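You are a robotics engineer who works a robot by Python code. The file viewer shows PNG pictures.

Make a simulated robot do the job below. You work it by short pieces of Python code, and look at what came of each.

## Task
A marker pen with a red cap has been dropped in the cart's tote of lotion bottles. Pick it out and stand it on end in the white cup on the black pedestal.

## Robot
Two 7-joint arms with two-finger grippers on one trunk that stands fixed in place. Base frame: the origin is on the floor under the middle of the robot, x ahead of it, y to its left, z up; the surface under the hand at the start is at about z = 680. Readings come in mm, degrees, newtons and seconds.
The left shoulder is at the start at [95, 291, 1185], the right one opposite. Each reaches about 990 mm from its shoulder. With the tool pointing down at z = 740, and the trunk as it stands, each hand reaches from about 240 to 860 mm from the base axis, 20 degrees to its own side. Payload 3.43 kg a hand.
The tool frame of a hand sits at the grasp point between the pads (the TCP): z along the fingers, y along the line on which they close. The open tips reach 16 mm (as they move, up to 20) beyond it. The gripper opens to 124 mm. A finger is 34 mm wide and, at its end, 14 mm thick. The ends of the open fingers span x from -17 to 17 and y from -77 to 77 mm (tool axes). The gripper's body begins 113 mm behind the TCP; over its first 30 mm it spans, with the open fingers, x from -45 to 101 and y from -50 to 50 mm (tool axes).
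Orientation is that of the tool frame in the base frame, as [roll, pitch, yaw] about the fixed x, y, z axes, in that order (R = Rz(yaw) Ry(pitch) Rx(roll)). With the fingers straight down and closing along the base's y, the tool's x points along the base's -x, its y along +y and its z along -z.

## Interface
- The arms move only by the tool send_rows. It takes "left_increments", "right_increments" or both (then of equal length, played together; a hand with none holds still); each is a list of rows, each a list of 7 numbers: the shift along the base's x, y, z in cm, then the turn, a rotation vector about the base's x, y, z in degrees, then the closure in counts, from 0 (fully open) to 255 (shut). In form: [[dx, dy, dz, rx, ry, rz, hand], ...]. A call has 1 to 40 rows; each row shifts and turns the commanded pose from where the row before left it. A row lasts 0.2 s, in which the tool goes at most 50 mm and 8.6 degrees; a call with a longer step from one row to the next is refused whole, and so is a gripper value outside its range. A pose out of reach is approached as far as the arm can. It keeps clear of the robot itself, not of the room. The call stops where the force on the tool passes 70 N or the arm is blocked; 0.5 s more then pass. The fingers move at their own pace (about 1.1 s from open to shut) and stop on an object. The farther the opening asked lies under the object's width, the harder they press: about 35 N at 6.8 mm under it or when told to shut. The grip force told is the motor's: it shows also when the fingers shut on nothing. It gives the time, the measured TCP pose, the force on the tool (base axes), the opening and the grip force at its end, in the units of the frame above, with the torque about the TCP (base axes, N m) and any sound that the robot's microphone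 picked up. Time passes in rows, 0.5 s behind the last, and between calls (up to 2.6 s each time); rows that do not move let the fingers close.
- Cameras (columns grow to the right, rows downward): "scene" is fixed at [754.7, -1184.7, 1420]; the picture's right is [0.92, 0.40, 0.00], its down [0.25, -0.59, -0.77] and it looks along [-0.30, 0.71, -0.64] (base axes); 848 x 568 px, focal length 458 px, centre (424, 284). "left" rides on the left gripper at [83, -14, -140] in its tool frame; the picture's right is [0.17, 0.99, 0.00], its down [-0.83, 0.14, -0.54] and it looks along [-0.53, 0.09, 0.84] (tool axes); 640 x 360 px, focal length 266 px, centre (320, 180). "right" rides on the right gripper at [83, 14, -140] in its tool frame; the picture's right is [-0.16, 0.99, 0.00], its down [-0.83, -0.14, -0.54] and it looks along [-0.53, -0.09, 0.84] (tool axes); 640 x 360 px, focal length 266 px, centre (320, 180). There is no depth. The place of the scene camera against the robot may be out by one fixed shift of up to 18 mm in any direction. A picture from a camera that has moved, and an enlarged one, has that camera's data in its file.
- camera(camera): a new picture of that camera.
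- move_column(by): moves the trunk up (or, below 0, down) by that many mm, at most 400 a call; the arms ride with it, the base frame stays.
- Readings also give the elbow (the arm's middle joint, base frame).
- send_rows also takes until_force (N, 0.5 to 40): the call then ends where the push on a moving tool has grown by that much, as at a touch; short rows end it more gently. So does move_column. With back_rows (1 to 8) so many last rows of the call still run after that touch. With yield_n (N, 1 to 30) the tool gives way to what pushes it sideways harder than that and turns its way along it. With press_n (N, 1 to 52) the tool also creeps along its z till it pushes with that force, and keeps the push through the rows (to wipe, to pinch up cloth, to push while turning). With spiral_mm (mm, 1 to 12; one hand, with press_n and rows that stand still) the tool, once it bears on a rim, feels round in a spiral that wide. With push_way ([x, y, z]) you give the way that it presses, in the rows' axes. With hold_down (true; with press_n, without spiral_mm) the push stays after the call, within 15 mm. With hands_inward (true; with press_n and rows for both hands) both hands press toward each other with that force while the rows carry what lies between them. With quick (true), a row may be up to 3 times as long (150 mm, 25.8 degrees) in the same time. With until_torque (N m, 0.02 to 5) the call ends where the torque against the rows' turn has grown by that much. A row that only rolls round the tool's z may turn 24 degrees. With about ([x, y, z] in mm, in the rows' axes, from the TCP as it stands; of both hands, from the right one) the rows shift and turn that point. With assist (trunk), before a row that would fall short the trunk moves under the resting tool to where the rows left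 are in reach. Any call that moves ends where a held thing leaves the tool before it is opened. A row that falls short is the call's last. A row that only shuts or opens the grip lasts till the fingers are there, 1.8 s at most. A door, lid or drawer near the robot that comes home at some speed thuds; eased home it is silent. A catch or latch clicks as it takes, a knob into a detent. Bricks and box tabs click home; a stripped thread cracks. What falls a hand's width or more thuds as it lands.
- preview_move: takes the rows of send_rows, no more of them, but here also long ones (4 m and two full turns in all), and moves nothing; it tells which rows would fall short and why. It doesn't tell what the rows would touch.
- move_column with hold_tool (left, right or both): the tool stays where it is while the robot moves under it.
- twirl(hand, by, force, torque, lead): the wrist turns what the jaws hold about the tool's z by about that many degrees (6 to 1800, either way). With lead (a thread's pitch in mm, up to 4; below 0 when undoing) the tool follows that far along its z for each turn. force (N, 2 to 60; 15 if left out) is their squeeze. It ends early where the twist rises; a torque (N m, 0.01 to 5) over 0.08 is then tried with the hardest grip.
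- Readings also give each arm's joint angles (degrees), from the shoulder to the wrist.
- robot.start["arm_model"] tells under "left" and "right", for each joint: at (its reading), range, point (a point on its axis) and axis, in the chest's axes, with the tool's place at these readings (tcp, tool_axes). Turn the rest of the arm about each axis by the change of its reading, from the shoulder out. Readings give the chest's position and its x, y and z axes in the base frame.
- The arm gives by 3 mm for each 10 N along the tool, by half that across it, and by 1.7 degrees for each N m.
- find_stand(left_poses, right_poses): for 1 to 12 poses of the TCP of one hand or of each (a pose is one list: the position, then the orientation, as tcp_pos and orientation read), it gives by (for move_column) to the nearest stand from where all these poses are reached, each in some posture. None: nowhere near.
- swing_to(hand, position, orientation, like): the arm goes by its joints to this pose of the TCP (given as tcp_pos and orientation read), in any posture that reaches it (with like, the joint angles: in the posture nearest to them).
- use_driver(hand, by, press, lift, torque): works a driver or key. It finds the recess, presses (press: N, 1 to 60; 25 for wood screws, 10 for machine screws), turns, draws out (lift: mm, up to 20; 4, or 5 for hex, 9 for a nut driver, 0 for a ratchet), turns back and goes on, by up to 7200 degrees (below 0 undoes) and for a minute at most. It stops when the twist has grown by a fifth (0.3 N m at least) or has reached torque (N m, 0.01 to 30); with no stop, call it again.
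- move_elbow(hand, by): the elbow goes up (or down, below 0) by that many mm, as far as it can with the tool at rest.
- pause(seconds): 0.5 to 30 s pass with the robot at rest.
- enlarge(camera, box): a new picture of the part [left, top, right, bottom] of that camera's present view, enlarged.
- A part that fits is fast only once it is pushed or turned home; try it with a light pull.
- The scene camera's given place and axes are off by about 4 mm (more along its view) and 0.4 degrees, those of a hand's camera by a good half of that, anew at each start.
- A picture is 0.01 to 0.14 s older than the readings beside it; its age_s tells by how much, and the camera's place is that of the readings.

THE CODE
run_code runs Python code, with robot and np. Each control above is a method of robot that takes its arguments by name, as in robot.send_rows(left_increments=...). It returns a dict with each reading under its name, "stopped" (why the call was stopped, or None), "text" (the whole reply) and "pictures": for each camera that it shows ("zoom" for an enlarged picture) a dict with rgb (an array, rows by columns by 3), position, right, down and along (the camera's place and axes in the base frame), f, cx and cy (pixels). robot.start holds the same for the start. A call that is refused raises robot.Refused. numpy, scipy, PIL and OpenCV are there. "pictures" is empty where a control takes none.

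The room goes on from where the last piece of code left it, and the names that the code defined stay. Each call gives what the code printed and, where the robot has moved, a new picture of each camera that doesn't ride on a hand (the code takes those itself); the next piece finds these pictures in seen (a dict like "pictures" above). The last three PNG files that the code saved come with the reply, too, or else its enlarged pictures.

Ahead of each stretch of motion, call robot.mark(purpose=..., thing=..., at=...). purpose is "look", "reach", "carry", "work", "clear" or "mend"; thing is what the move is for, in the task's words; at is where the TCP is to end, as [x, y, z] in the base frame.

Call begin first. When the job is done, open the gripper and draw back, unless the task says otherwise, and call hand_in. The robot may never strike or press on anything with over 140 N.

Request:
begin()

```text
The code runs in /workdir/runs/start0.
t: 0.0
left_tcp_pos: [429.7, -56.4, 1151.6]
left_orientation: [180.0, 0.0, -179.9]
left_wrist_force: [-0.4, 0.1, -0.5]
left_torque: [0.02, 0.0, 0.01]
left_width: 124.0
left_gripper_force: 0.1
left_joint angles: [168.6, -4.7, -91.0, 90.7, -83.7, 44.4, -172.4]
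left_elbow: [367.5, 227.7, 1455.2]
right_tcp_pos: [417.8, -578.3, 1008.8]
right_orientation: [-179.9, 0.0, 179.9]
right_wrist_force: [-0.1, 0.7, -0.8]
right_torque: [-0.04, 0.01, 0.03]
right_width: 123.9
right_gripper_force: 0.1
right_joint angles: [29.4, 115.6, 7.3, 113.7, -81.2, 24.2, 118.3]
right_elbow: [139.8, -634.2, 1350.0]
trunk travel left (down, up): [-338.0, 253.0]
chest position: [78.2, 0.0, 1196.7]
chest axes: [[0.8297, -0.0002, -0.5582], [0.0002, 1.0, 0.0], [0.5582, -0.0001, 0.8297]]
at 0 s; pictures: scene
```

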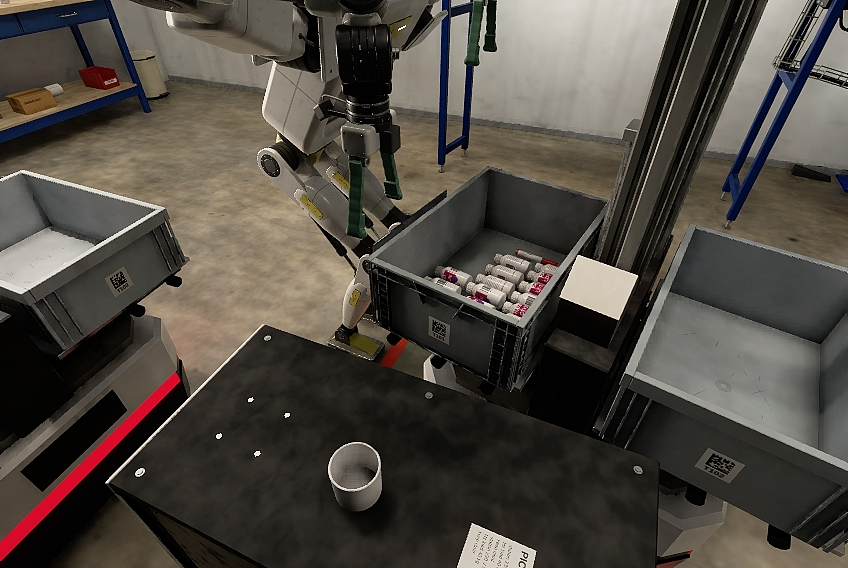

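```python
from PIL import Image
import json
print(robot.start.keys())
print(json.dumps(robot.start['arm_model'],default=lambda o:np.array(o).tolist()))
def save(p,name,scale=1):
    im=Image.fromarray(np.array(p['rgb']).astype('uint8'))
    if scale!=1: im=im.resize((int(im.width*scale),int(im.height*scale)),Image.LANCZOS)
    im.save(name)
def info(p):
    print({k:(np.round(v,4).tolist()) for k,v in p.items() if k!='rgb' and not isinstance(v,str)})
z=robot.enlarge(camera='scene',box=[470,220,590,300]); p=z['pictures']['zoom']; save(p,'z1.png'); info(p); Z1=p
L0=robot.camera(camera='left')['pictures']['left']; save(L0,'l0.png',2); info(L0)
R0=robot.camera(camera='right')['pictures']['right']; save(R0,'r0.png',2); info(R0)
S0=robot.start['pictures']['scene']; info(S0)
```

```text
dict_keys(['stopped', 'text', 't', 'left_tcp_pos', 'left_orientation', 'left_wrist_force', 'left_torque', 'left_width', 'left_gripper_force', 'left_joint angles', 'left_elbow', 'right_tcp_pos', 'right_orientation', 'right_wrist_force', 'right_torque', 'right_width', 'right_gripper_force', 'right_joint angles', 'right_elbow', 'trunk travel left (down, up)', 'chest position', 'chest axes', 'pictures', 'arm_model'])
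{"left": {"at": [168.6, -4.67, -91.01, 90.75, -83.65, 44.4, -172.41], "range": [[-66.0, 170.0], [-23.0, 147.0], [-147.0, 147.0], [2.0, 144.0], [-84.0, 84.0], [-115.0, 115.0], [-172.0, 172.0]], "point": [[20.0, 216.0, 0.0], [20.0, 291.0, 0.0], [42.8, 281.6, 112.8], [95.9, 227.6, 373.3], [101.8, -49.1, 378.2], [180.0, -56.5, 361.7], [210.7, -56.5, 316.0]], "axis": [[0.0, -1.0, 0.0], [-0.9803, 0.0, 0.1977], [-0.1971, 0.0815, -0.977], [0.9804, 0.0176, -0.1963], [-0.1971, 0.0945, -0.9758], [0.1098, 0.9912, 0.0738], [-0.5582, 0.0001, 0.8297]], "slides": [false, false, false, false, false, false, false], "tcp": [316.8, -56.5, 158.4], "tool_axes": [[-0.8297, 0.0002, -0.5582], [0.0002, 1.0, 0.0], [0.5582, -0.0001, -0.8297]]}, "right": {"at": [29.44, 115.6, 7.31, 113.68, -81.22, 24.15, 118.29], "range": [[-66.0, 170.0], [-23.0, 147.0], [-147.0, 147.0], [2.0, 144.0], [-84.0, 84.0], [-115.0, 115.0], [-172.0, 172.0]], "point": [[20.0, -216.1, 0.0], [20.0, -291.0, 0.0], [-4.5, -395.1, 43.4], [-35.8, -636.2, 163.7], [195.1, -548.6, 288.7], [248.9, -577.5, 236.6], [279.6, -577.5, 190.9]], "axis": [[0.0, -1.0, 0.0], [-0.8709, 0.0, -0.4915], [-0.2124, -0.9018, 0.3763], [-0.5505, 0.4286, 0.7164], [0.1299, -0.8038, 0.5806], [0.731, 0.4732, 0.4917], [0.5582, -0.0001, -0.8297]], "slides": [false, false, false, false, false, false, false], "tcp": [385.6, -577.6, 33.3], "tool_axes": [[-0.8297, 0.0007, -0.5582], [0.0007, 1.0, 0.0003], [0.5582, -0.0001, -0.8297]]}}
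{'position': [754.7, -1184.7, 1420.0], 'right': [0.9182, 0.3961, 0.0], 'down': [0.2535, -0.5877, -0.7684], 'along': [-0.3044, 0.7055, -0.64], 'f': 3237.1, 'cx': -325.1, 'cy': 453.6, 'age_s': 0.076}
{'position': [348.0, -71.7, 1290.1], 'right': [-0.1655, 0.9862, 0.0005], 'down': [0.8304, 0.1391, 0.5396], 'along': [0.5321, 0.0898, -0.842], 'f': 266.5, 'cx': 320.0, 'cy': 180.0, 'age_s': 0.044}
{'position': [335.3, -564.7, 1146.9], 'right': [0.1668, 0.986, -0.0008], 'down': [0.8313, -0.1403, 0.5378], 'along': [0.5301, -0.0903, -0.8431], 'f': 266.5, 'cx': 320.0, 'cy': 180.0, 'age_s': 0.043}
{'position': [754.7, -1184.7, 1420.0], 'right': [0.9182, 0.3961, 0.0], 'down': [0.2535, -0.5877, -0.7684], 'along': [-0.3044, 0.7055, -0.64], 'f': 458.1, 'cx': 424.0, 'cy': 284.0, 'age_s': 0.076}
at 0 s; pictures: z1.png, l0.png, r0.png
```

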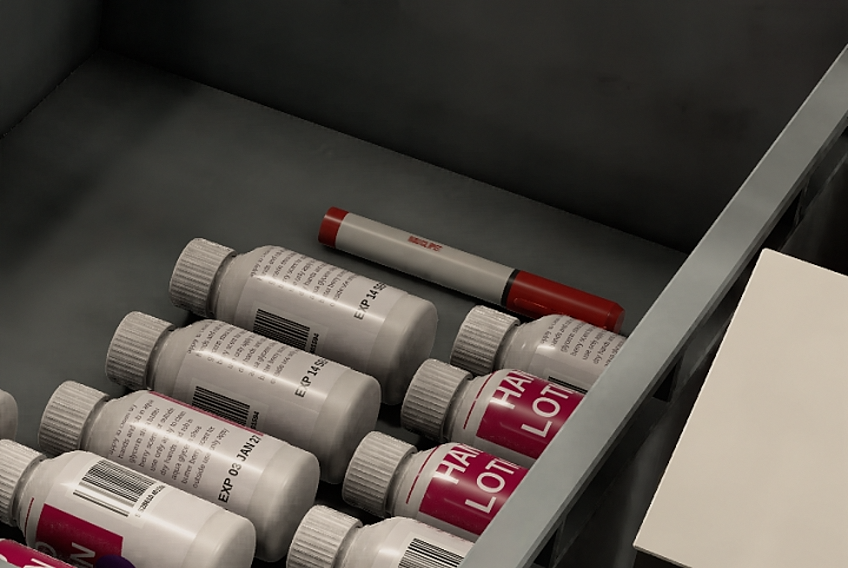

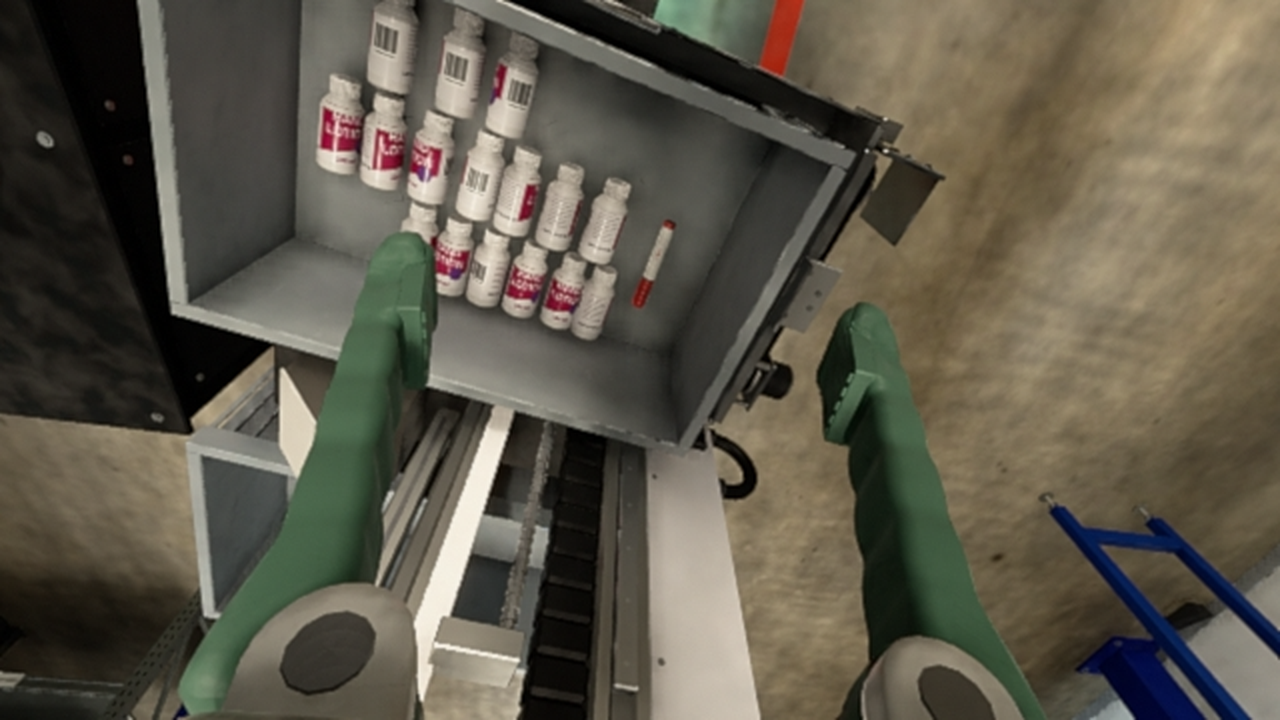

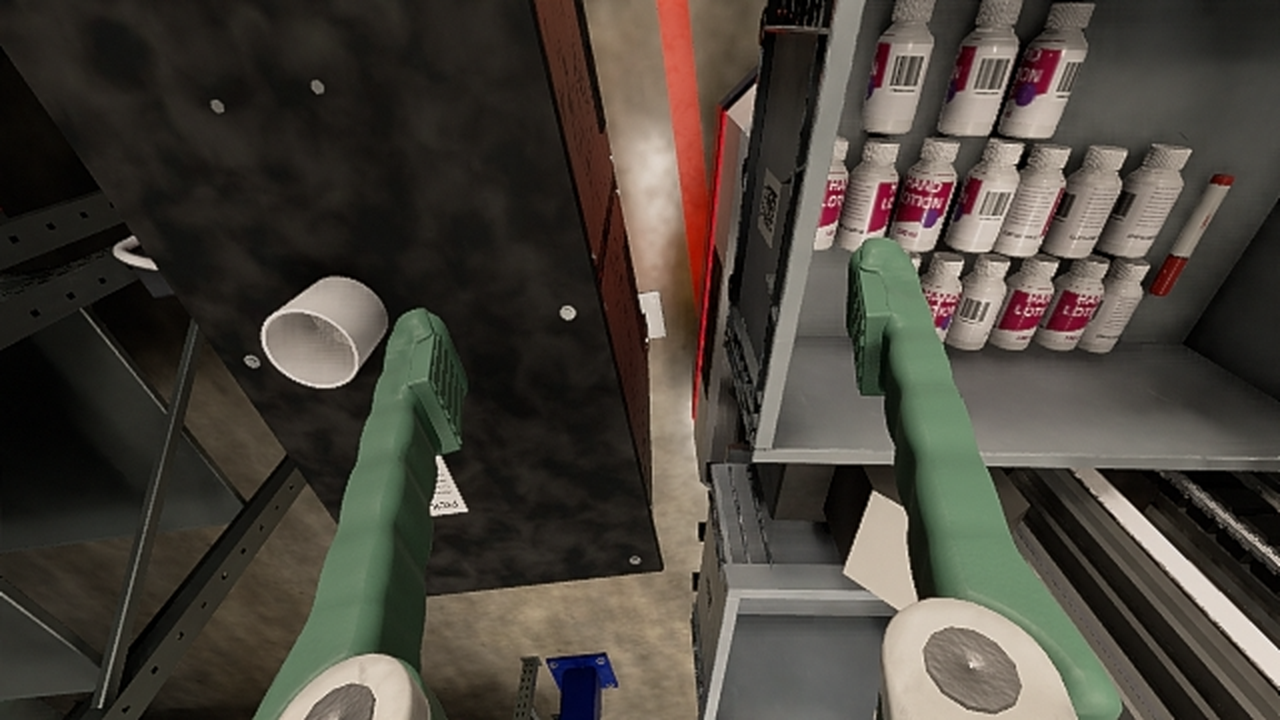

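```python
def zoom(cam,box,name=None):
    p=robot.enlarge(camera=cam,box=box)['pictures']['zoom']
    if name: save(p,name)
    print(np.array(p['rgb']).shape); info(p); return p
ZL=zoom('left',[280,95,387,155+10],'zl.png')
ZR=zoom('right',[533,80,640,160],'zr.png')
ZC=zoom('scene',[305,430,425,520],'zc.png')
```

```text
(360, 640, 3)
{'position': [348.0, -71.7, 1290.1], 'right': [-0.1655, 0.9862, 0.0005], 'down': [0.8304, 0.1391, 0.5396], 'along': [0.5321, 0.0898, -0.842], 'f': 1370.3, 'cx': 250.6, 'cy': 437.1, 'age_s': 0.044}
(360, 640, 3)
{'position': [335.3, -564.7, 1146.9], 'right': [0.1668, 0.986, -0.0008], 'down': [0.8313, -0.1403, 0.5378], 'along': [0.5301, -0.0903, -0.8431], 'f': 1199.0, 'cx': -800.0, 'cy': 450.0, 'age_s': 0.043}
(568, 848, 3)
{'position': [754.7, -1184.7, 1420.0], 'right': [0.9182, 0.3961, 0.0], 'down': [0.2535, -0.5877, -0.7684], 'along': [-0.3044, 0.7055, -0.64], 'f': 2891.0, 'cx': 796.4, 'cy': -921.4, 'age_s': 0.076}
at 0 s; pictures: zl.png, zr.png, zc.png
```

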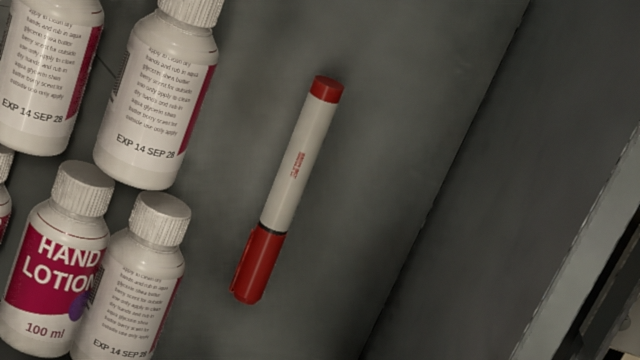

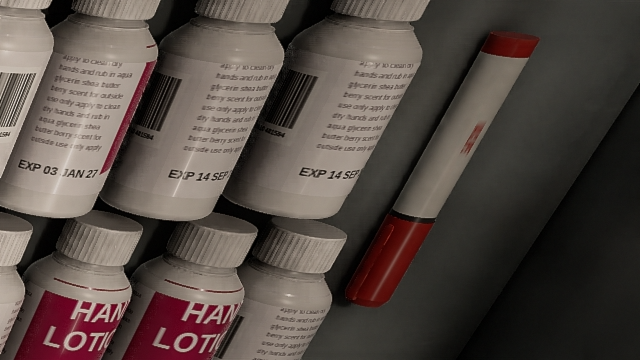

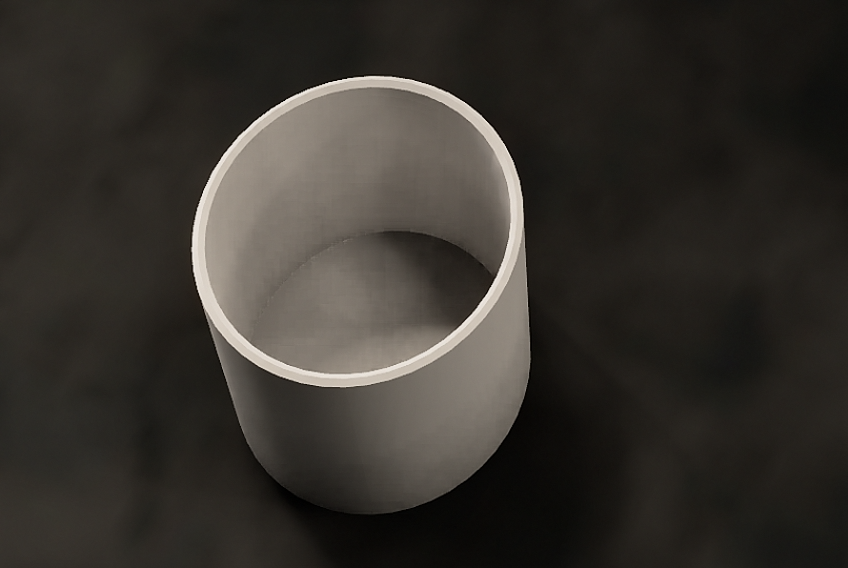

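```python
def ray(p,u,v):
    d=np.array(p['along'])+np.array(p['right'])*(u-p['cx'])/p['f']+np.array(p['down'])*(v-p['cy'])/p['f']
    return np.array(p['position'],float),d/np.linalg.norm(d)
def tri(*obs):
    A=np.zeros((3,3));b=np.zeros(3);rs=[ray(*o) for o in obs]
    for o,d in rs:
        M=np.eye(3)-np.outer(d,d);A+=M;b+=M@o
    x=np.linalg.solve(A,b)
    return np.round(x,1),[round(float(np.linalg.norm(np.cross(x-o,d))),1) for o,d in rs]
def atz(p,u,v,z):
    o,d=ray(p,u,v);return np.round(o+d*(z-o[2])/d[2],1)
def proj(p,X):
    d=np.array(X,float)-np.array(p['position']);zz=d@np.array(p['along'])
    return np.array([p['cx']+p['f']*(d@np.array(p['right']))/zz,p['cy']+p['f']*(d@np.array(p['down']))/zz]).T
print('tail',tri((ZL,329,83),(ZR,512,39)),tri((ZL,329,83),(ZR,512,39),(Z1,326,225)))
print('ring',tri((ZL,272,230),(ZR,413,217)),tri((ZL,272,230),(ZR,413,217),(Z1,510,287)))
print('capend',tri((ZL,244,300),(ZR,365,301)),tri((ZL,244,300),(ZR,365,301),(Z1,621,320)))
print('tote top far x, -y',tri((L0,172/2,313/2),(R0,753/2,461/2)),tri((L0,172/2,313/2),(R0,753/2,461/2),(S0,523,328)))
print('tote top far x, +y',tri((L0,692/2,449/2),(S0,620,206)))
print('tote top near x, +y',tri((L0,856/2,153/2),(S0,489,166)))
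print('tote floor far x, +y',tri((L0,668/2,353/2),(R0,1185/2,343/2)))
print('tote floor near x, +y',tri((L0,775/2,145/2),(Z1,102,48)))
print('screw',tri((L0,44/2,139/2),(R0,568/2,313/2)),tri((L0,44/2,139/2),(R0,568/2,313/2),(S0,429,395)))
print('screw',tri((L0,157/2,418/2),(R0,635/2,560/2)),tri((L0,157/2,418/2),(R0,635/2,560/2),(S0,638,469)))
ZRC=zoom('right',[110,125,230,205],'zrc.png')
ZS=zoom('scene',[340,130,700,400],'zs.png')
ZS2=zoom('scene',[200,0,620,280],'zs2.png')
```

```text
tail (array([571.5,   8.2, 578.6]), [0.2, 0.2]) (array([565.4,   3.6, 582.9]), [5.9, 4.2, 9.0])
ring (array([657. ,  -7. , 581.1]), [1.0, 1.0]) (array([650.1, -11.6, 585.3]), [6.9, 3.0, 9.3])
capend (array([702. , -15.3, 582.1]), [1.3, 1.3]) (array([696.4, -18.9, 585.6]), [5.5, 1.8, 6.7])
tote top far x, -y (array([ 690.8, -519.7,  783.6]), [0.9, 0.9]) (array([ 687.3, -521.7,  782.6]), [4.8, 3.1, 7.6])
tote top far x, +y (array([812.1,  76.8, 759.7]), [1.8, 1.8])
tote top near x, +y (array([412.7, 136.5, 782.4]), [4.5, 4.5])
tote floor far x, +y (array([780.1,  45.6, 576.7]), [1.3, 1.3])
tote floor near x, +y (array([436.3, 110.5, 581. ]), [16.7, 16.7])
screw (array([ 557.3, -672.6,  691.6]), [0.0, 0.0]) (array([ 555. , -676.8,  688.2]), [3.5, 5.1, 8.4])
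screw (array([ 937.2, -673.9,  689.8]), [1.8, 1.8]) (array([ 935. , -675.9,  688. ]), [4.7, 2.7, 6.7])
(360, 640, 3)
{'position': [335.3, -564.7, 1146.9], 'right': [0.1668, 0.986, -0.0008], 'down': [0.8313, -0.1403, 0.5378], 'along': [0.5301, -0.0903, -0.8431], 'f': 1199.0, 'cx': 995.0, 'cy': 247.5, 'age_s': 0.043}
(568, 848, 3)
{'position': [754.7, -1184.7, 1420.0], 'right': [0.9182, 0.3961, 0.0], 'down': [0.2535, -0.5877, -0.7684], 'along': [-0.3044, 0.7055, -0.64], 'f': 963.7, 'cx': 222.0, 'cy': 324.0, 'age_s': 0.076}
(568, 848, 3)
{'position': [754.7, -1184.7, 1420.0], 'right': [0.9182, 0.3961, 0.0], 'down': [0.2535, -0.5877, -0.7684], 'along': [-0.3044, 0.7055, -0.64], 'f': 924.9, 'cx': 452.3, 'cy': 573.4, 'age_s': 0.076}
at 0 s; pictures: zrc.png, zs.png, zs2.png
```

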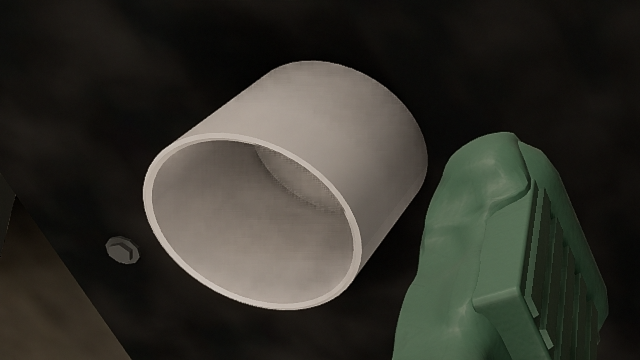

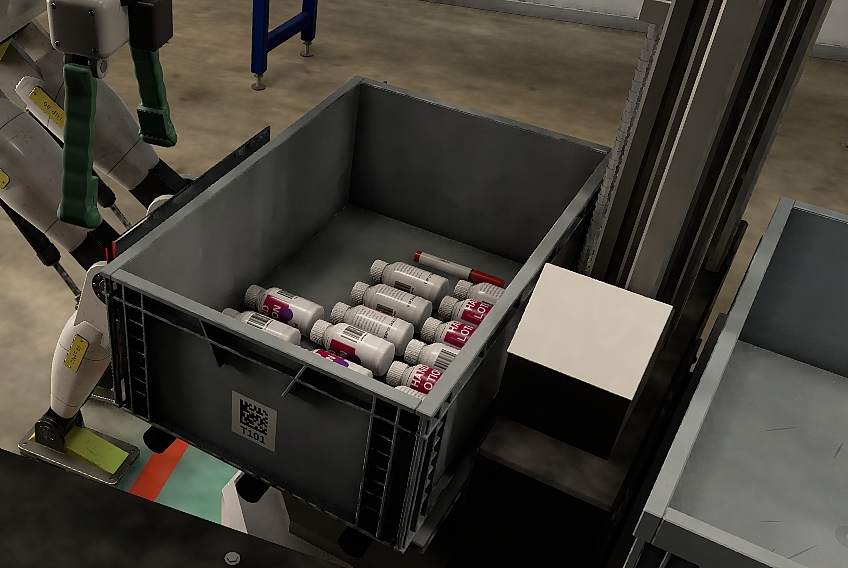

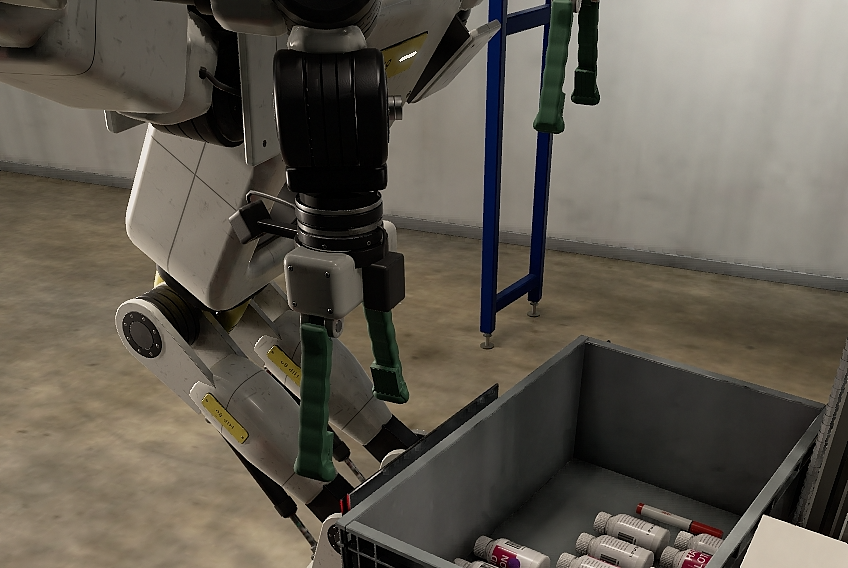

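```python
import cv2
from scipy.optimize import least_squares
from scipy.spatial.transform import Rotation as Rot
# scene shift
pts=[((571.5,8.2,578.6),(Z1,326,225)),((657,-7,581.1),(Z1,510,287)),((690.8,-519.7,783.6),(ZS,433,417)),((557.3,-672.6,691.6),(S0,429,395)),((937.2,-673.9,689.8),(S0,638,469))]
def res(s):
    r=[]
    for X,o in pts:
        oo,d=ray(*o); r+=list(np.cross(np.array(X)-oo-s,d))
    return r
sol=least_squares(res,[0,0,0]);print('shift',sol.x,np.round(sol.fun,1)); SH=sol.x
def sh(p):
    q=dict(p);q['position']=np.array(p['position'])+SH;return q
for a,b in [((217,106),(257,453)),((318,87),(287,415))]:
    print(tri((R0,a[0]/2,a[1]/2),(sh(S0),*b)))
rimS=[(192,250),(375,75),(523,210),(338,387),(230,145),(480,112),(480,312),(225,338)]
rimR=[(143,195),(220,133),(362,250),(288,310),(300,160),(200,280),(165,148),(340,294)]
def circ(c,obs):
    r=[]
    for p,ps in obs:
        for u,v in ps:
            o,d=ray(p,u,v);X=o+d*(c[2]-o[2])/d[2];r.append(np.hypot(X[0]-c[0],X[1]-c[1])-c[3])
    return r
s=least_squares(circ,[540,-870,780,40],args=([(sh(ZC),rimS),(ZRC,rimR)],));print('rim',s.x,np.round(s.fun,1));RIM=s.x
botS=[(370,514),(290,492),(460,487),(520,405),(250,448)]
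botR=[(313,61),(380,83),(415,120),(427,160)]
s=least_squares(circ,[540,-870,690,40],args=([(sh(ZC),botS),(ZRC,botR)],));print('bot',s.x,np.round(s.fun,1))
for nm,obs in [('S',[(sh(ZC),botS)]),('R',[(ZRC,botR)])]:
    s=least_squares(lambda z:circ([RIM[0],RIM[1],z[0],RIM[3]],obs),[690]);print(nm,s.x,np.round(s.fun,1))
s=least_squares(lambda z:circ([RIM[0],RIM[1],z[0],RIM[3]-3],[(sh(ZC),[(400,231),(330,245),(470,252)]),(ZRC,[(262,160),(290,193),(330,211)])]),[690]);print('inner floor',s.x,np.round(s.fun,1))
for nm,uv in dict(farL=(692,449),nearL=(856,153),farR=(172,313),nearL_in=(838,167),farL_in=(680,441),near_in=(470,12)).items():
    print(nm,atz(L0,uv[0]/2,uv[1]/2,783))
ZF=zoom('scene',[320,140,440,245],'zf.png')
ZF2=zoom('right',[380,105,500,210],'zf2.png')
ZF3=zoom('scene',[290,10,450,170],'zf3.png')
```

```text
shift [ 9.95063965 13.63936264 -4.774082  ] [ 0.9  2.   2.6 -0.   2.5  3.5 -0.6 -2.8 -2.8 -1.2 -2.7 -1.5  1.2 -0.5
 -0.1]
(array([ 335.9, -900.4,  689.3]), [0.1, 0.1])
(array([ 336.6, -816.7,  688.3]), [0.2, 0.2])
rim [ 524.37462712 -883.46049142  756.53861739   39.48246667] [-0.8  0.   1.1  0.6 -0.6  1.  -0.4 -0.3  0.8  0.5 -0.4 -0.3 -0.8 -0.5
  0.9 -0.6]
bot [ 524.80814856 -884.22044747  685.59230216   37.03094939] [-0.5 -0.4  0.7  0.4 -0.1  0.6  0.2 -0.4 -0.6]
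S [690.52332143] [ 0.2 -0.6  1.1 -0.5 -1.6]
R [691.02335604] [ 0.1  0.8 -0.  -1.4]
inner floor [688.01910706] [-1.3 -1.  -0.8  0.1  1.4  0.2]
farL [789.5  69.4 783. ]
nearL [416.7 138.3 783. ]
farR [ 692.2 -520.9  783. ]
nearL_in [431.1 126.7 783. ]
farL_in [779.   51.7 783. ]
near_in [ 366.1 -205.7  783. ]
(568, 848, 3)
{'position': [754.7, -1184.7, 1420.0], 'right': [0.9182, 0.3961, 0.0], 'down': [0.2535, -0.5877, -0.7684], 'along': [-0.3044, 0.7055, -0.64], 'f': 2478.0, 'cx': 662.0, 'cy': 779.0, 'age_s': 0.076}
(360, 640, 3)
{'position': [335.3, -564.7, 1146.9], 'right': [0.1668, 0.986, -0.0008], 'down': [0.8313, -0.1403, 0.5378], 'along': [0.5301, -0.0903, -0.8431], 'f': 913.6, 'cx': -91.4, 'cy': 257.1, 'age_s': 0.043}
(568, 848, 3)
{'position': [754.7, -1184.7, 1420.0], 'right': [0.9182, 0.3961, 0.0], 'down': [0.2535, -0.5877, -0.7684], 'along': [-0.3044, 0.7055, -0.64], 'f': 1626.2, 'cx': 615.7, 'cy': 972.7, 'age_s': 0.076}
at 0 s; pictures: zf.png, zf2.png, zf3.png
```

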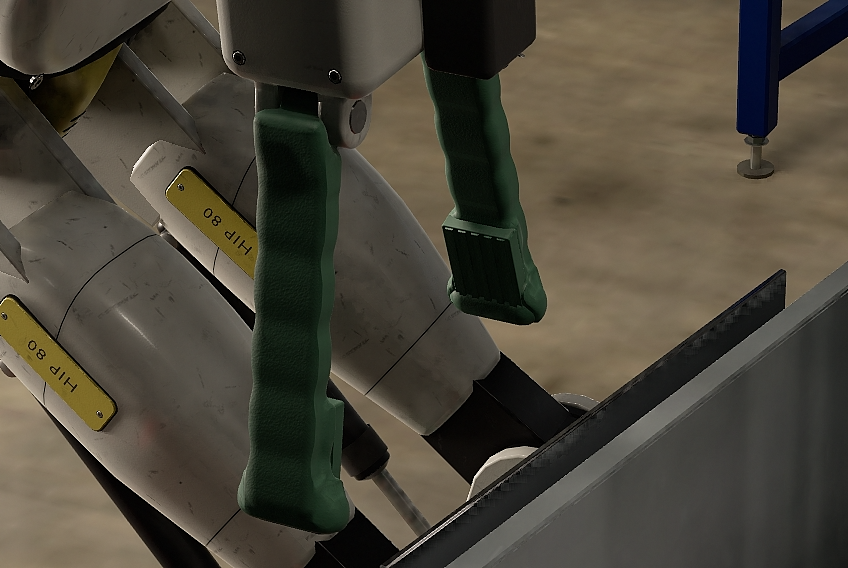

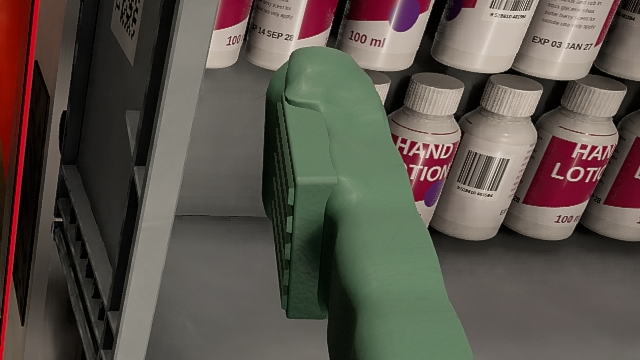

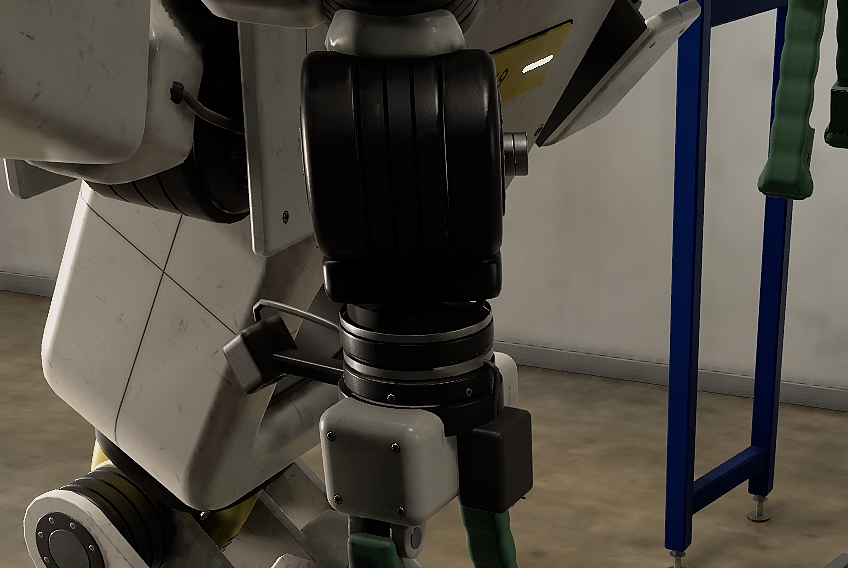

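```python
A=zoom('right',[385,110,505,205],'fa.png')
B=zoom('right',[155,145,275,240],'fb.png')
st=robot.start
def Rm(o): return Rot.from_euler('xyz',o,degrees=True).as_matrix()
def eul(R): return Rot.from_matrix(R).as_euler('xyz',degrees=True)
P0=np.array(st['right_tcp_pos']);Rr0=Rm(st['right_orientation'])
def tool_ray(p,u,v,P=P0,R=Rr0):
    o,d=ray(p,u,v);return R.T@(o-P),R.T@d
def atx(p,u,v,x):
    o,d=tool_ray(p,u,v);return np.round(o+d*(x-o[0])/d[0],1)
for nm,uv,xs in [('pad prox near',(297,178),(11,13,15)),('pad prox far',(287,318),(-11,-13,-15)),('pad dist near',(283,103),(11,13,15)),('tip inner',(290,55),(13,15,17)),('tip',(320,47),(13,15,17))]:
    print(nm,[atx(ZF2,*uv,x) for x in xs])
C=zoom('scene',[375,172,415,205],'fc.png')
save(A,'fa.png',2);save(B,'fb.png',2)
```

```text
(360, 640, 3)
{'position': [335.3, -564.7, 1146.9], 'right': [0.1668, 0.986, -0.0008], 'down': [0.8313, -0.1403, 0.5378], 'along': [0.5301, -0.0903, -0.8431], 'f': 1009.7, 'cx': -153.7, 'cy': 265.3, 'age_s': 0.043}
(360, 640, 3)
{'position': [335.3, -564.7, 1146.9], 'right': [0.1668, 0.986, -0.0008], 'down': [0.8313, -0.1403, 0.5378], 'along': [0.5301, -0.0903, -0.8431], 'f': 1009.7, 'cx': 717.9, 'cy': 132.6, 'age_s': 0.043}
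pad prox near [array([ 11. ,  59.7, -17.7]), array([ 13. ,  58.4, -21.1]), array([ 15. ,  57.1, -24.5])]
pad prox far [array([-11. ,  57.7, -22.7]), array([-13. ,  58.7, -20.3]), array([-15. ,  59.6, -17.8])]
pad dist near [array([11. , 66.3,  7.8]), array([13. , 64.8,  3.7]), array([15. , 63.4, -0.4])]
tip inner [array([13. , 72.6, 22.9]), array([15. , 70.9, 18.3]), array([17. , 69.2, 13.6])]
tip [array([13. , 78.5, 24.4]), array([15. , 76.7, 19.7]), array([17. , 74.8, 15.1])]
(568, 848, 3)
{'position': [754.7, -1184.7, 1420.0], 'right': [0.9182, 0.3961, 0.0], 'down': [0.2535, -0.5877, -0.7684], 'along': [-0.3044, 0.7055, -0.64], 'f': 7329.3, 'cx': 888.0, 'cy': 1812.0, 'age_s': 0.076}
at 0 s; pictures: fc.png, fa.png, fb.png
```

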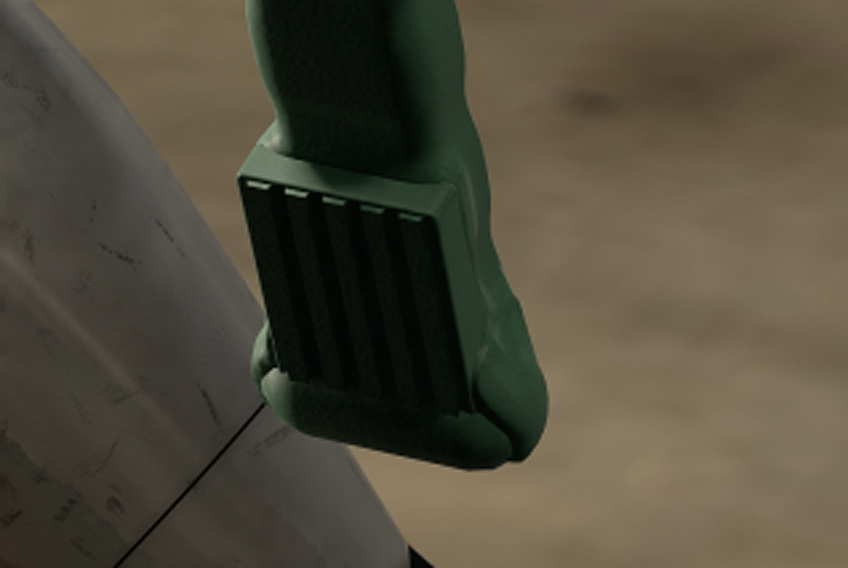

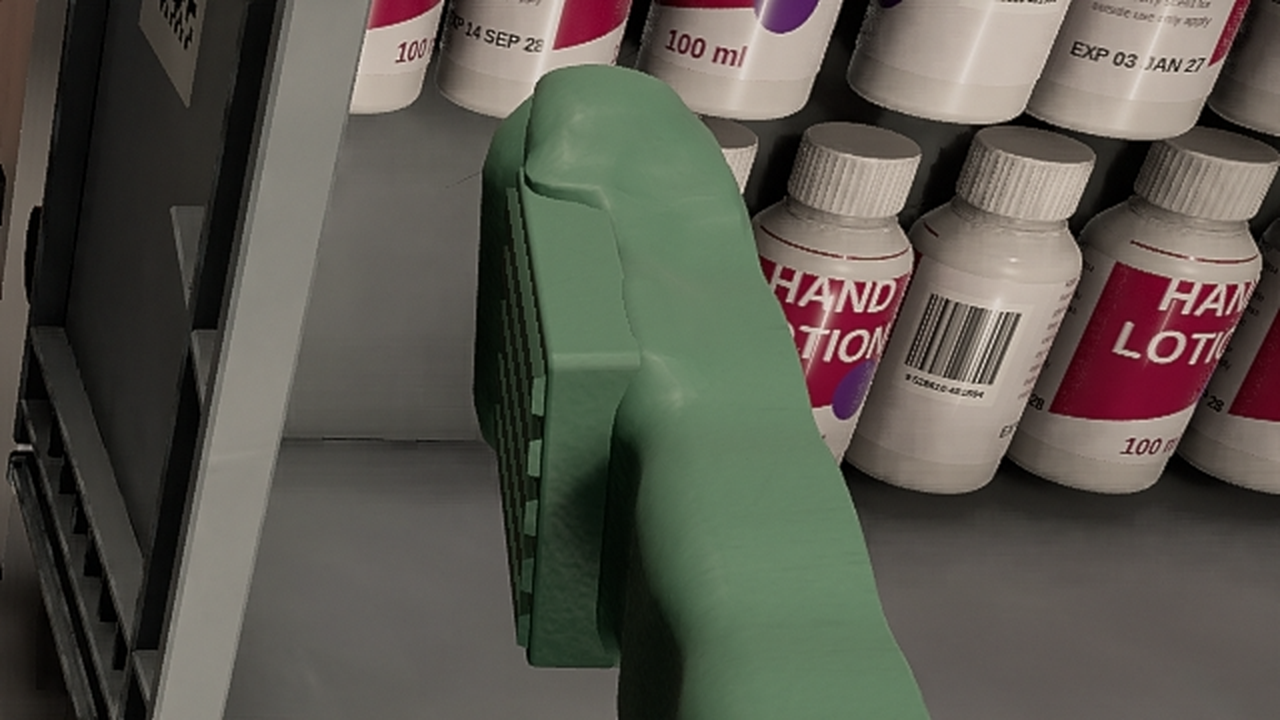

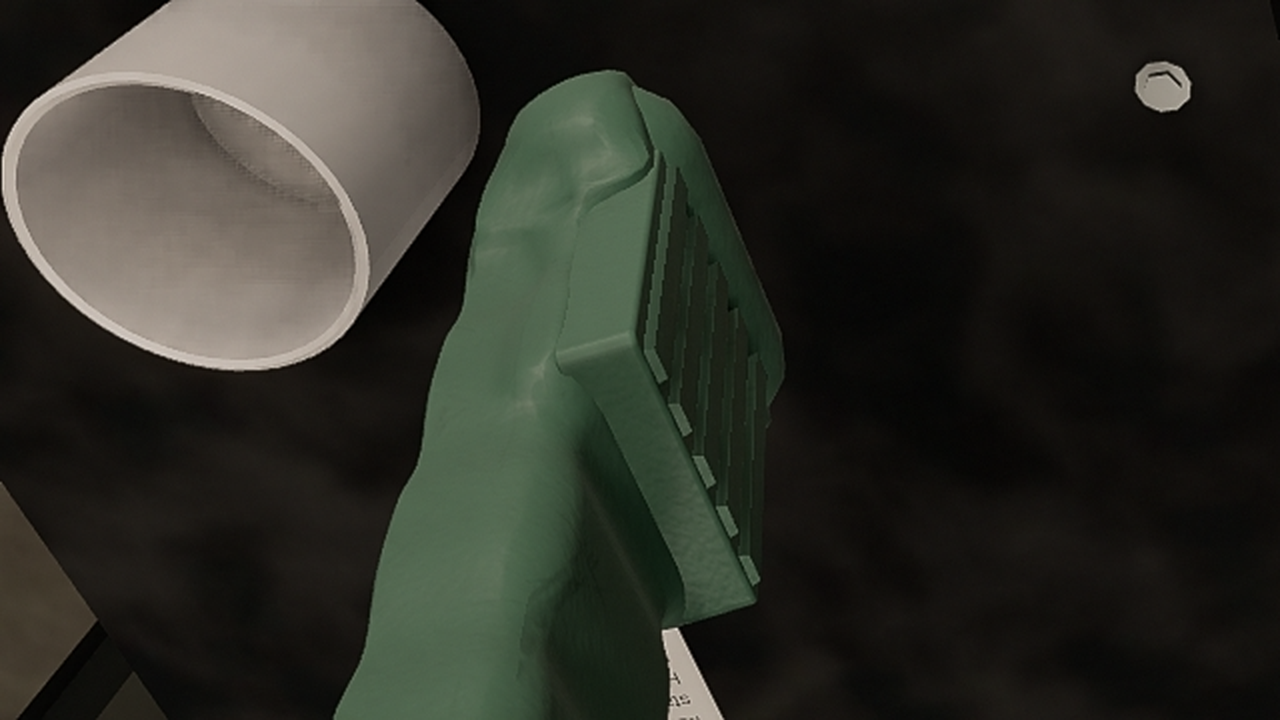

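```python
from scipy.interpolate import CubicSpline, PchipInterpolator
from scipy.spatial.transform import Slerp
def Rz(a): return Rot.from_euler('z',a,degrees=True).as_matrix()
def Ry(a): return Rot.from_euler('y',a,degrees=True).as_matrix()
RD=np.diag([-1.,1,-1])
def path(Ps,Rs,Gs,n,ramp=0.25):
    Ps=np.array(Ps,float);rr=Rot.from_matrix(np.array(Rs))
    d=[max(np.linalg.norm(Ps[i+1]-Ps[i]),5.0*np.degrees((rr[i+1]*rr[i].inv()).magnitude()),1e-3) for i in range(len(Ps)-1)]
    s=np.r_[0,np.cumsum(d)];s/=s[-1]
    t=(np.arange(n)+.5)/n;v=np.sin(np.pi/2*np.clip(np.minimum(t,1-t)/ramp,0,1));u=np.r_[0,np.cumsum(v)];u=np.clip(u/u[-1],0,1)
    P=PchipInterpolator(s,Ps)(u);R=Slerp(s,rr)(u);G=np.interp(u,s,Gs)
    rows=[[*((P[i+1]-P[i])/10),*np.degrees((R[i+1]*R[i].inv()).as_rotvec()),int(round(G[i+1]))] for i in range(n)]
    rows=[[float(x) for x in r[:6]]+[r[6]] for r in rows]
    a=np.array(rows);print('max step',np.linalg.norm(a[:,:3],axis=1).max().round(2),np.linalg.norm(a[:,3:6],axis=1).max().round(2))
    return rows
RG=Rz(-10.2)@RD
G=np.array([597,3.6,593.])
rows1=path([P0,(530,-400,900),(585,-170,800),(597,0,690)],[Rr0,Rz(-4)@RD,Rz(-8)@RD,RG],[0,60,130,160],20)
r=robot.preview_move(right_increments=rows1+[[0,.36,-9.7,0,0,0,160]]);print(r['text'],r.keys())
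def longrows(Ps,Rs,g):
    return [[*map(float,(np.array(Ps[i+1])-np.array(Ps[i]))/10),*map(float,np.degrees(Rot.from_matrix(Rs[i+1]@Rs[i].T).as_rotvec())),g] for i in range(len(Ps)-1)]
for yaw in (-25,-45,-60):
    RP=Rz(yaw)@Ry(-90)@RD
    Ps=[P0,(530,-400,900),(585,-170,800),(597,0,690),G,(595,-10,720),(585,-200,880),(570,-550,930),(520,-870,905),(516,-875,800)]
    Rs=[Rr0,Rz(-4)@RD,Rz(-8)@RD,RG,RG,RG,Rz(-15)@Ry(-15)@RD,Rz((yaw-15)/2)@Ry(-52)@RD,RP,RP]
    r=robot.preview_move(right_increments=longrows(Ps,Rs,160));print(yaw,r['text'])
```

```text
max step 4.32 0.7
right hand would fall short: row 12, 13, 14, 15, 16, 17, 18, 19, 20, 21 (row 12: joint 2, 5 at its end (1 is at the shoulder); short by 12.0 mm and 0.0 degrees; another posture of the arm reaches the last pose; with assist the robot looks for a place from which the rows are in reach) dict_keys(['stopped', 'text', 'right hand would fall short', 'pictures'])
-25 right hand would fall short: row 2, 3, 4, 5, 6, 7 (row 2: joint 2, 5 at its end (1 is at the shoulder); short by 71.0 mm and 2.0 degrees; another posture of the arm reaches the last pose; with assist the robot looks for a place from which the rows are in reach)
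-45 right hand would fall short: row 2, 3, 4, 5, 6, 7, 8 (row 2: joint 2, 5 at its end (1 is at the shoulder); short by 71.0 mm and 2.0 degrees; another posture of the arm reaches the last pose; with assist the robot looks for a place from which the rows are in reach)
-60 right hand would fall short: row 2, 3, 4, 5, 6, 7, 8, 9 (row 2: joint 2, 5 at its end (1 is at the shoulder); short by 71.0 mm and 2.0 degrees; another posture of the arm reaches the last pose; with assist the robot looks for a place from which the rows are in reach)
at 0 s; pictures: scene
```

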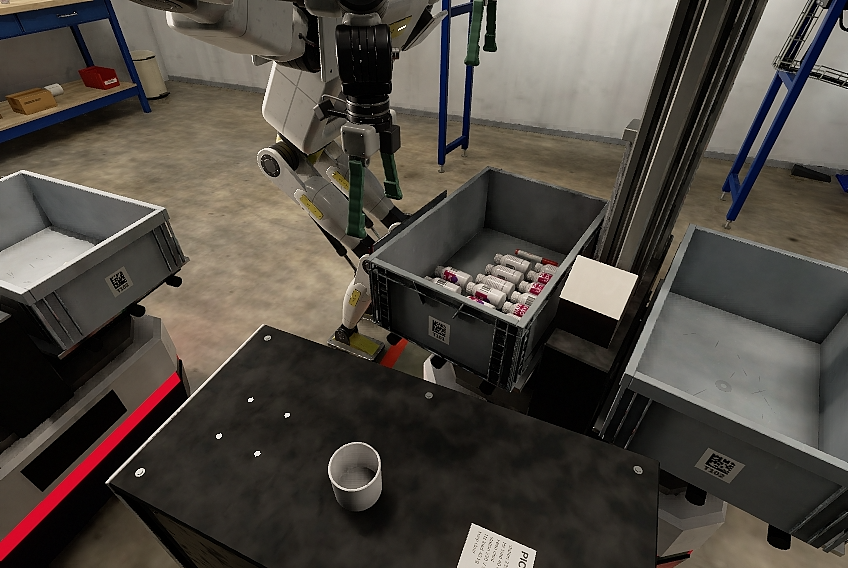

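```python
AM=st['arm_model'];CP=np.array(st['chest position']);CA=np.array(st['chest axes']).T
def rodr(a,t):
    K=np.array([[0,-a[2],a[1]],[a[2],0,-a[0]],[-a[1],a[0],0]]);return np.eye(3)+np.sin(t)*K+(1-np.cos(t))*K@K
MM={h:dict(at=np.array(m['at']),pt=np.array(m['point']),ax=np.array(m['axis'])/np.linalg.norm(m['axis'],axis=1)[:,None],tcp=np.array(m['tcp']),T=np.array(m['tool_axes']).T,rg=np.array(m['range'])) for h,m in AM.items()}
def fk(q,h='right'):
    m=MM[h];R=np.eye(3);t=np.zeros(3);J=[];AX=[]
    for i in range(7):
        J.append(CA@(R@m['pt'][i]+t)+CP);AX.append(CA@R@m['ax'][i])
        Ri=rodr(m['ax'][i],np.radians(q[i]-m['at'][i]));t=R@(m['pt'][i]-Ri@m['pt'][i])+t;R=R@Ri
    return CA@(R@m['tcp']+t)+CP,CA@R@m['T'],np.array(J),np.array(AX)
q0=np.array(st['right_joint angles']);print(fk(q0)[0],fk(q0)[2].round(0))
print(fk(st['left_joint angles'],'left')[2].round(0))
rg=MM['right']['rg']
def ik(P,R,q,it=80,mar=2):
    q=np.array(q,float)
    for k in range(it):
        p,r,J,AX=fk(q);e=np.r_[(P-p)/300,Rot.from_matrix(R@r.T).as_rotvec()]
        if np.linalg.norm(e)<1e-3: break
        Jm=np.r_[np.cross(AX,p-J).T/300,AX.T]
        for _ in range(2):
            dq=np.degrees(Jm.T@np.linalg.solve(Jm@Jm.T+0.003*np.eye(6),e))
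            lim=((q<=rg[:,0]+mar+1e-6)&(dq<0))|((q>=rg[:,1]-mar-1e-6)&(dq>0))
            if not lim.any():break
            Jm[:,lim]=0
        dq*=min(1,20/max(1e-9,abs(dq).max()));q=np.clip(q+dq,rg[:,0]+mar,rg[:,1]-mar)
    return q,np.linalg.norm(e)
rng=np.random.default_rng(0)
def sols(P,R,n=60):
    out=[]
    for i in range(n):
        q,e=ik(np.array(P,float),R,rng.uniform(rg[:,0],rg[:,1]))
        if e<2e-3 and all(abs(q-o).max()>12 for o in out): out.append(q)
    return sorted(out,key=lambda q:q[2])
np.set_printoptions(suppress=True,linewidth=150)
for nm,P,R in [('start',P0,Rr0),('grasp',G,RG),('grasp20',G,Rz(-10)@Ry(-20)@RD),('mid',(560,-300,860),RG),('place',(516,-875,800),Rz(-45)@Ry(-90)@RD),('place20',(516,-875,805),Rz(-45)@Ry(-70)@RD)]:
    print(nm)
    for q in sols(P,R): print('  ',q.round(0),'elbow',fk(q)[2][3].round(0))
```

```text
[ 416.35459992 -577.38680934 1008.77096249] [[  95. -216. 1186.]
 [  95. -291. 1186.]
 [  99. -395. 1235.]
 [ 140. -636. 1352.]
 [ 401. -549. 1327.]
 [ 417. -577. 1254.]
 [ 417. -577. 1199.]]
[[  95.  216. 1186.]
 [  95.  291. 1186.]
 [ 177.  282. 1266.]
 [ 366.  227. 1453.]
 [ 374.  -49. 1454.]
 [ 429.  -57. 1396.]
 [ 429.  -57. 1341.]]
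start
   [ 26. 145. -21. 117. -35.  34. 129.] elbow [ 169. -521. 1486.]
   [ 30. 130.  -8. 115. -60.  30. 122.] elbow [ 143. -590. 1425.]
   [ 30. 118.   4. 114. -77.  25. 119.] elbow [ 140. -628. 1368.]
   [157.  -4.  98. 115.  70.  27. 157.] elbow [ 421. -297. 1392.]
grasp
   [ 105.  -12. -117.   43.  -61.    3.  161.] elbow [ 440. -183. 1051.]
   [ 98. -10. -97.  37. -69. -14. 147.] elbow [ 429. -190. 1021.]
   [ 92. -10. -74.  34. -72. -34. 134.] elbow [ 416. -196.  994.]
   [ 75. -11. -31.  43. -61. -76. 101.] elbow [ 360. -200.  920.]
   [ 62. -18. -29.  56.  25. -88.  19.] elbow [ 289. -159.  879.]
   [ 61. -16. -28.  58.  13. -89.  29.] elbow [ 289. -168.  875.]
   [ 63. -21. -28.  51.  42. -86.   2.] elbow [ 293. -139.  891.]
   [ 62. -15. -25.  58. -11. -89.  50.] elbow [ 295. -181.  874.]
   [ 69. -13. -25.  49. -48. -84.  85.] elbow [ 332. -194.  897.]
   [ 65. -14. -24.  54. -33. -88.  70.] elbow [ 312. -189.  883.]
grasp20
   [ 114.  -16. -139.   67.  -47.  -13. -170.] elbow [ 449. -167. 1096.]
   [  96.   -4. -101.   62.  -62.  -39.  162.] elbow [ 430. -236. 1003.]
   [ 83.  -1. -76.  62. -62. -59. 140.] elbow [ 389. -255.  938.]
   [ 73.  -1. -61.  65. -54. -71. 120.] elbow [ 351. -259.  898.]
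   [ 63.  -1. -52.  71. -25. -80.  85.] elbow [ 299. -256.  860.]
   [ 59.  -3. -51.  73.   1. -81.  59.] elbow [ 274. -244.  847.]
   [ 57.  -6. -51.  72.  20. -80.  40.] elbow [ 261. -227.  843.]
   [ 54. -16. -43.  66.  52. -72.   3.] elbow [ 239. -165.  850.]
   [ 52. -21. -35.  63.  59. -66. -10.] elbow [ 230. -136.  859.]
mid
   [ 152.   34. -134.  108.  -57.   14.  170.] elbow [ 399. -486. 1321.]
   [ 134.   41. -105.  105.  -80.    5.  164.] elbow [ 400. -523. 1231.]
   [-30. 145.  49. 108. -60.  13. 169.] elbow [ 399. -492. 1312.]
   [-47. 138.  77. 105. -81.   4. 163.] elbow [ 400. -524. 1226.]
place
   [  93.   70. -143.   69.   64.  -58.  111.] elbow [ 211. -645. 1086.]
   [ 37.  70. -58.  70.  60. -35.  86.] elbow [ 121. -643. 1029.]
   [ 29.  67. -43.  71.  57. -30.  80.] elbow [ 102. -636. 1013.]
   [ 23.  63. -29.  72.  53. -24.  74.] elbow [  84. -625.  993.]
   [ -61.  133.  -13.   78.    6.  -82. -169.] elbow [ 349. -577. 1134.]
   [-61. 130. -13.  77.  27. -80. 170.] elbow [ 330. -592. 1132.]
   [ -64.  138.  -11.   77.  -27.  -80. -137.] elbow [ 370. -552. 1115.]
   [ 18.  54. -10.  74.  45. -16.  64.] elbow [  61. -600.  956.]
   [23. 30. 28. 78. 16. -2. 32.] elbow [  61. -495.  860.]
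   [29. 22. 40. 78.  4. -0. 20.] elbow [  88. -455.  836.]
   [ 39.  13.  58.  78. -14.  -1.   3.] elbow [ 146. -407.  821.]
   [ 60.   8.  90.  75. -40. -12. -24.] elbow [ 260. -373.  846.]
   [ 73.   9. 109.  72. -52. -23. -40.] elbow [ 320. -382.  886.]
   [ 94.  21. 145.  69. -64. -52. -70.] elbow [ 387. -447.  988.]
place20
   [ 112.   87. -135.   87.   27.  -41.  112.] elbow [ 130. -674. 1155.]
   [ 52.  88. -71.  87.  26. -41. 109.] elbow [ 118. -674. 1146.]
   [ 30.  87. -48.  87.  26. -40. 107.] elbow [ 113. -674. 1141.]
   [ -50.  144.  -36.   88.   11.  -62. -158.] elbow [ 398. -530. 1191.]
   [  1.  80.  -9.  87.  23. -37.  97.] elbow [  81. -669. 1107.]
   [-32. 106.  -7.  87.  30. -47. 131.] elbow [ 202. -662. 1199.]
   [  2.  64.   8.  88.  16. -33.  78.] elbow [  36. -640. 1030.]
   [ 13.  44.  26.  88.   4. -30.  52.] elbow [  29. -569.  926.]
   [-64.  93.  41.  87.  27. -42. 112.] elbow [ 131. -674. 1156.]
   [ 28.  27.  43.  88.  -9. -31.  27.] elbow [  82. -485.  852.]
   [ 39.  17.  57.  88. -17. -33.  10.] elbow [ 146. -432.  830.]
   [ 49.  12.  67.  87. -22. -36.  -4.] elbow [ 202. -400.  831.]
   [ 63.   7.  83.  87. -27. -42. -22.] elbow [ 280. -372.  857.]
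   [100.  11. 121.  87. -24. -57. -79.] elbow [ 427. -394. 1018.]
   [106.  14. 126.  88. -20. -59. -91.] elbow [ 437. -410. 1052.]
   [ 115.   21.  134.   88.  -10.  -62. -115.] elbow [ 439. -449. 1112.]
at 0 s; pictures: none, as the robot has not moved
```

```python
LF=np.array([[430,-133,1135],[430,-110,1200],[430,-106,1265],[430,20,1135],[330,-72,1290]])
def segd(p,a,b):
    t=np.clip((p-a)@(b-a)/((b-a)@(b-a)),0,1);return np.linalg.norm(p-a-t*(b-a))
def clr(q):
    p,r,J,_=fk(q);S=[J[1],J[3],J[5],p]
    return min(segd(l,S[i],S[i+1]) for l in LF for i in range(3))
for a in (0,15):
  R=Rz(-10.2)@Ry(-a)@RD
  for P in [(580,-300,860),(590,-200,820),(595,-100,770),(597,-30,720),(597,4,660),(597,4,595)]:
    ss=[q for q in sols(P,R,30) if q[0]>60 and q[2]<-60]
    print(a,P)
    for q in ss: print('    ',q.round(0),fk(q)[2][3].round(0),round(clr(q)))
for P,a,like in [((590,-250,840),15,(120,30,-100,100,-70,-10,155))]:
    q1,e=ik(np.array(P,float),Rz(-10.2)@Ry(-a)@RD,like);print(q1.round(0),e)
    for t in np.linspace(0,1,11):
        q=q0+(q1-q0)*t;p,r,J,_=fk(q);print(p.round(0),r[:,2].round(2),J[3].round(0),round(clr(q)))
```

```text
0 (580, -300, 860)
     [ 143.   37. -120.  102.  -69.   11.  163.] [ 407. -500. 1274.] 226
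     [ 133.   40. -104.  100.  -80.    5.  160.] [ 407. -514. 1227.] 226
0 (590, -200, 820)
     [ 126.   27. -101.   94.  -80.    1.  167.] [ 453. -436. 1193.] 180
0 (595, -100, 770)
     [ 143.   -0. -142.   89.  -38.   19. -170.] [ 467. -270. 1284.] 115
     [117.  13. -96.  81. -82.  -6. 168.] [ 474. -345. 1137.] 150
0 (597, -30, 720)
     [ 133.   -9. -139.   77.  -42.   19. -170.] [ 471. -212. 1223.] 83
     [111.   2. -94.  66. -81. -10. 164.] [ 469. -269. 1094.] 128
0 (597, 4, 660)
     [ 126.  -16. -145.   65.  -38.   22. -169.] [ 460. -167. 1170.] 47
     [102.  -6. -88.  49. -79. -20. 153.] [ 446. -220. 1043.] 123
0 (597, 4, 595)
     [ 106.  -12. -121.   45.  -59.    6.  164.] [ 443. -181. 1059.] 88
     [ 101.  -11. -104.   39.  -67.   -8.  151.] [ 434. -189. 1032.] 114
     [ 96. -10. -88.  36. -71. -21. 142.] [ 425. -193. 1011.] 133
15 (580, -300, 860)
     [ 130.   44. -100.  115.  -81.  -14.  170.] [ 391. -537. 1209.] 183
15 (590, -200, 820)
     [ 153.   11. -145.  112.  -39.   -3. -169.] [ 441. -349. 1346.] 121
15 (595, -100, 770)
     [ 134.    7. -124.   98.  -59.   -9. -170.] [ 477. -313. 1236.] 99
15 (597, -30, 720)
     [ 138.  -14. -145.   89.  -38.    1. -157.] [ 458. -177. 1251.] 57
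     [ 127.   -4. -125.   85.  -58.   -9. -170.] [ 478. -241. 1189.] 78
     [  75.   -1.  -69.   80.   82. -113.   -5.] [ 354. -251.  902.] 204
15 (597, 4, 660)
     [ 128.  -18. -145.   76.  -40.    1. -160.] [ 455. -153. 1183.] 37
     [ 122.  -12. -132.   74.  -52.   -7. -170.] [ 465. -189. 1149.] 56
     [ 95.  -2. -83.  66. -79. -43. 161.] [ 434. -248. 1005.] 165
15 (597, 4, 595)
     [ 115.  -16. -141.   65.  -44.   -4. -170.] [ 451. -164. 1106.] 44
     [ 94.  -3. -92.  58. -66. -39. 155.] [ 424. -237.  992.] 169
     [ 82.  -2. -69.  58. -66. -58. 137.] [ 388. -245.  938.] 216
[123.  38. -95. 109. -82. -16. 170.] 0.03287489301929547
[ 416. -577. 1009.] [-0.  0. -1.] [ 140. -636. 1352.] 338
[ 405. -589.  969.] [ 0.03  0.07 -1.  ] [ 117. -658. 1304.] 338
[ 405. -580.  924.] [ 0.05  0.15 -0.99] [ 110. -671. 1251.] 338
[ 415. -552.  880.] [ 0.06  0.21 -0.97] [ 121. -676. 1200.] 338
[ 435. -509.  844.] [ 0.06  0.27 -0.96] [ 147. -672. 1154.] 338
[ 460. -457.  818.] [ 0.05  0.3  -0.95] [ 186. -660. 1120.] 338
[ 487. -402.  804.] [ 0.05  0.3  -0.95] [ 235. -641. 1100.] 338
[ 513. -350.  800.] [ 0.05  0.26 -0.96] [ 287. -614. 1096.] 306
[ 539. -305.  805.] [ 0.08  0.19 -0.98] [ 338. -581. 1110.] 254
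[ 565. -273.  817.] [ 0.14  0.09 -0.99] [ 383. -543. 1138.] 205
[ 595. -253.  838.] [ 0.25 -0.03 -0.97] [ 419. -501. 1180.] 165
at 0 s; pictures: none, as the robot has not moved
```

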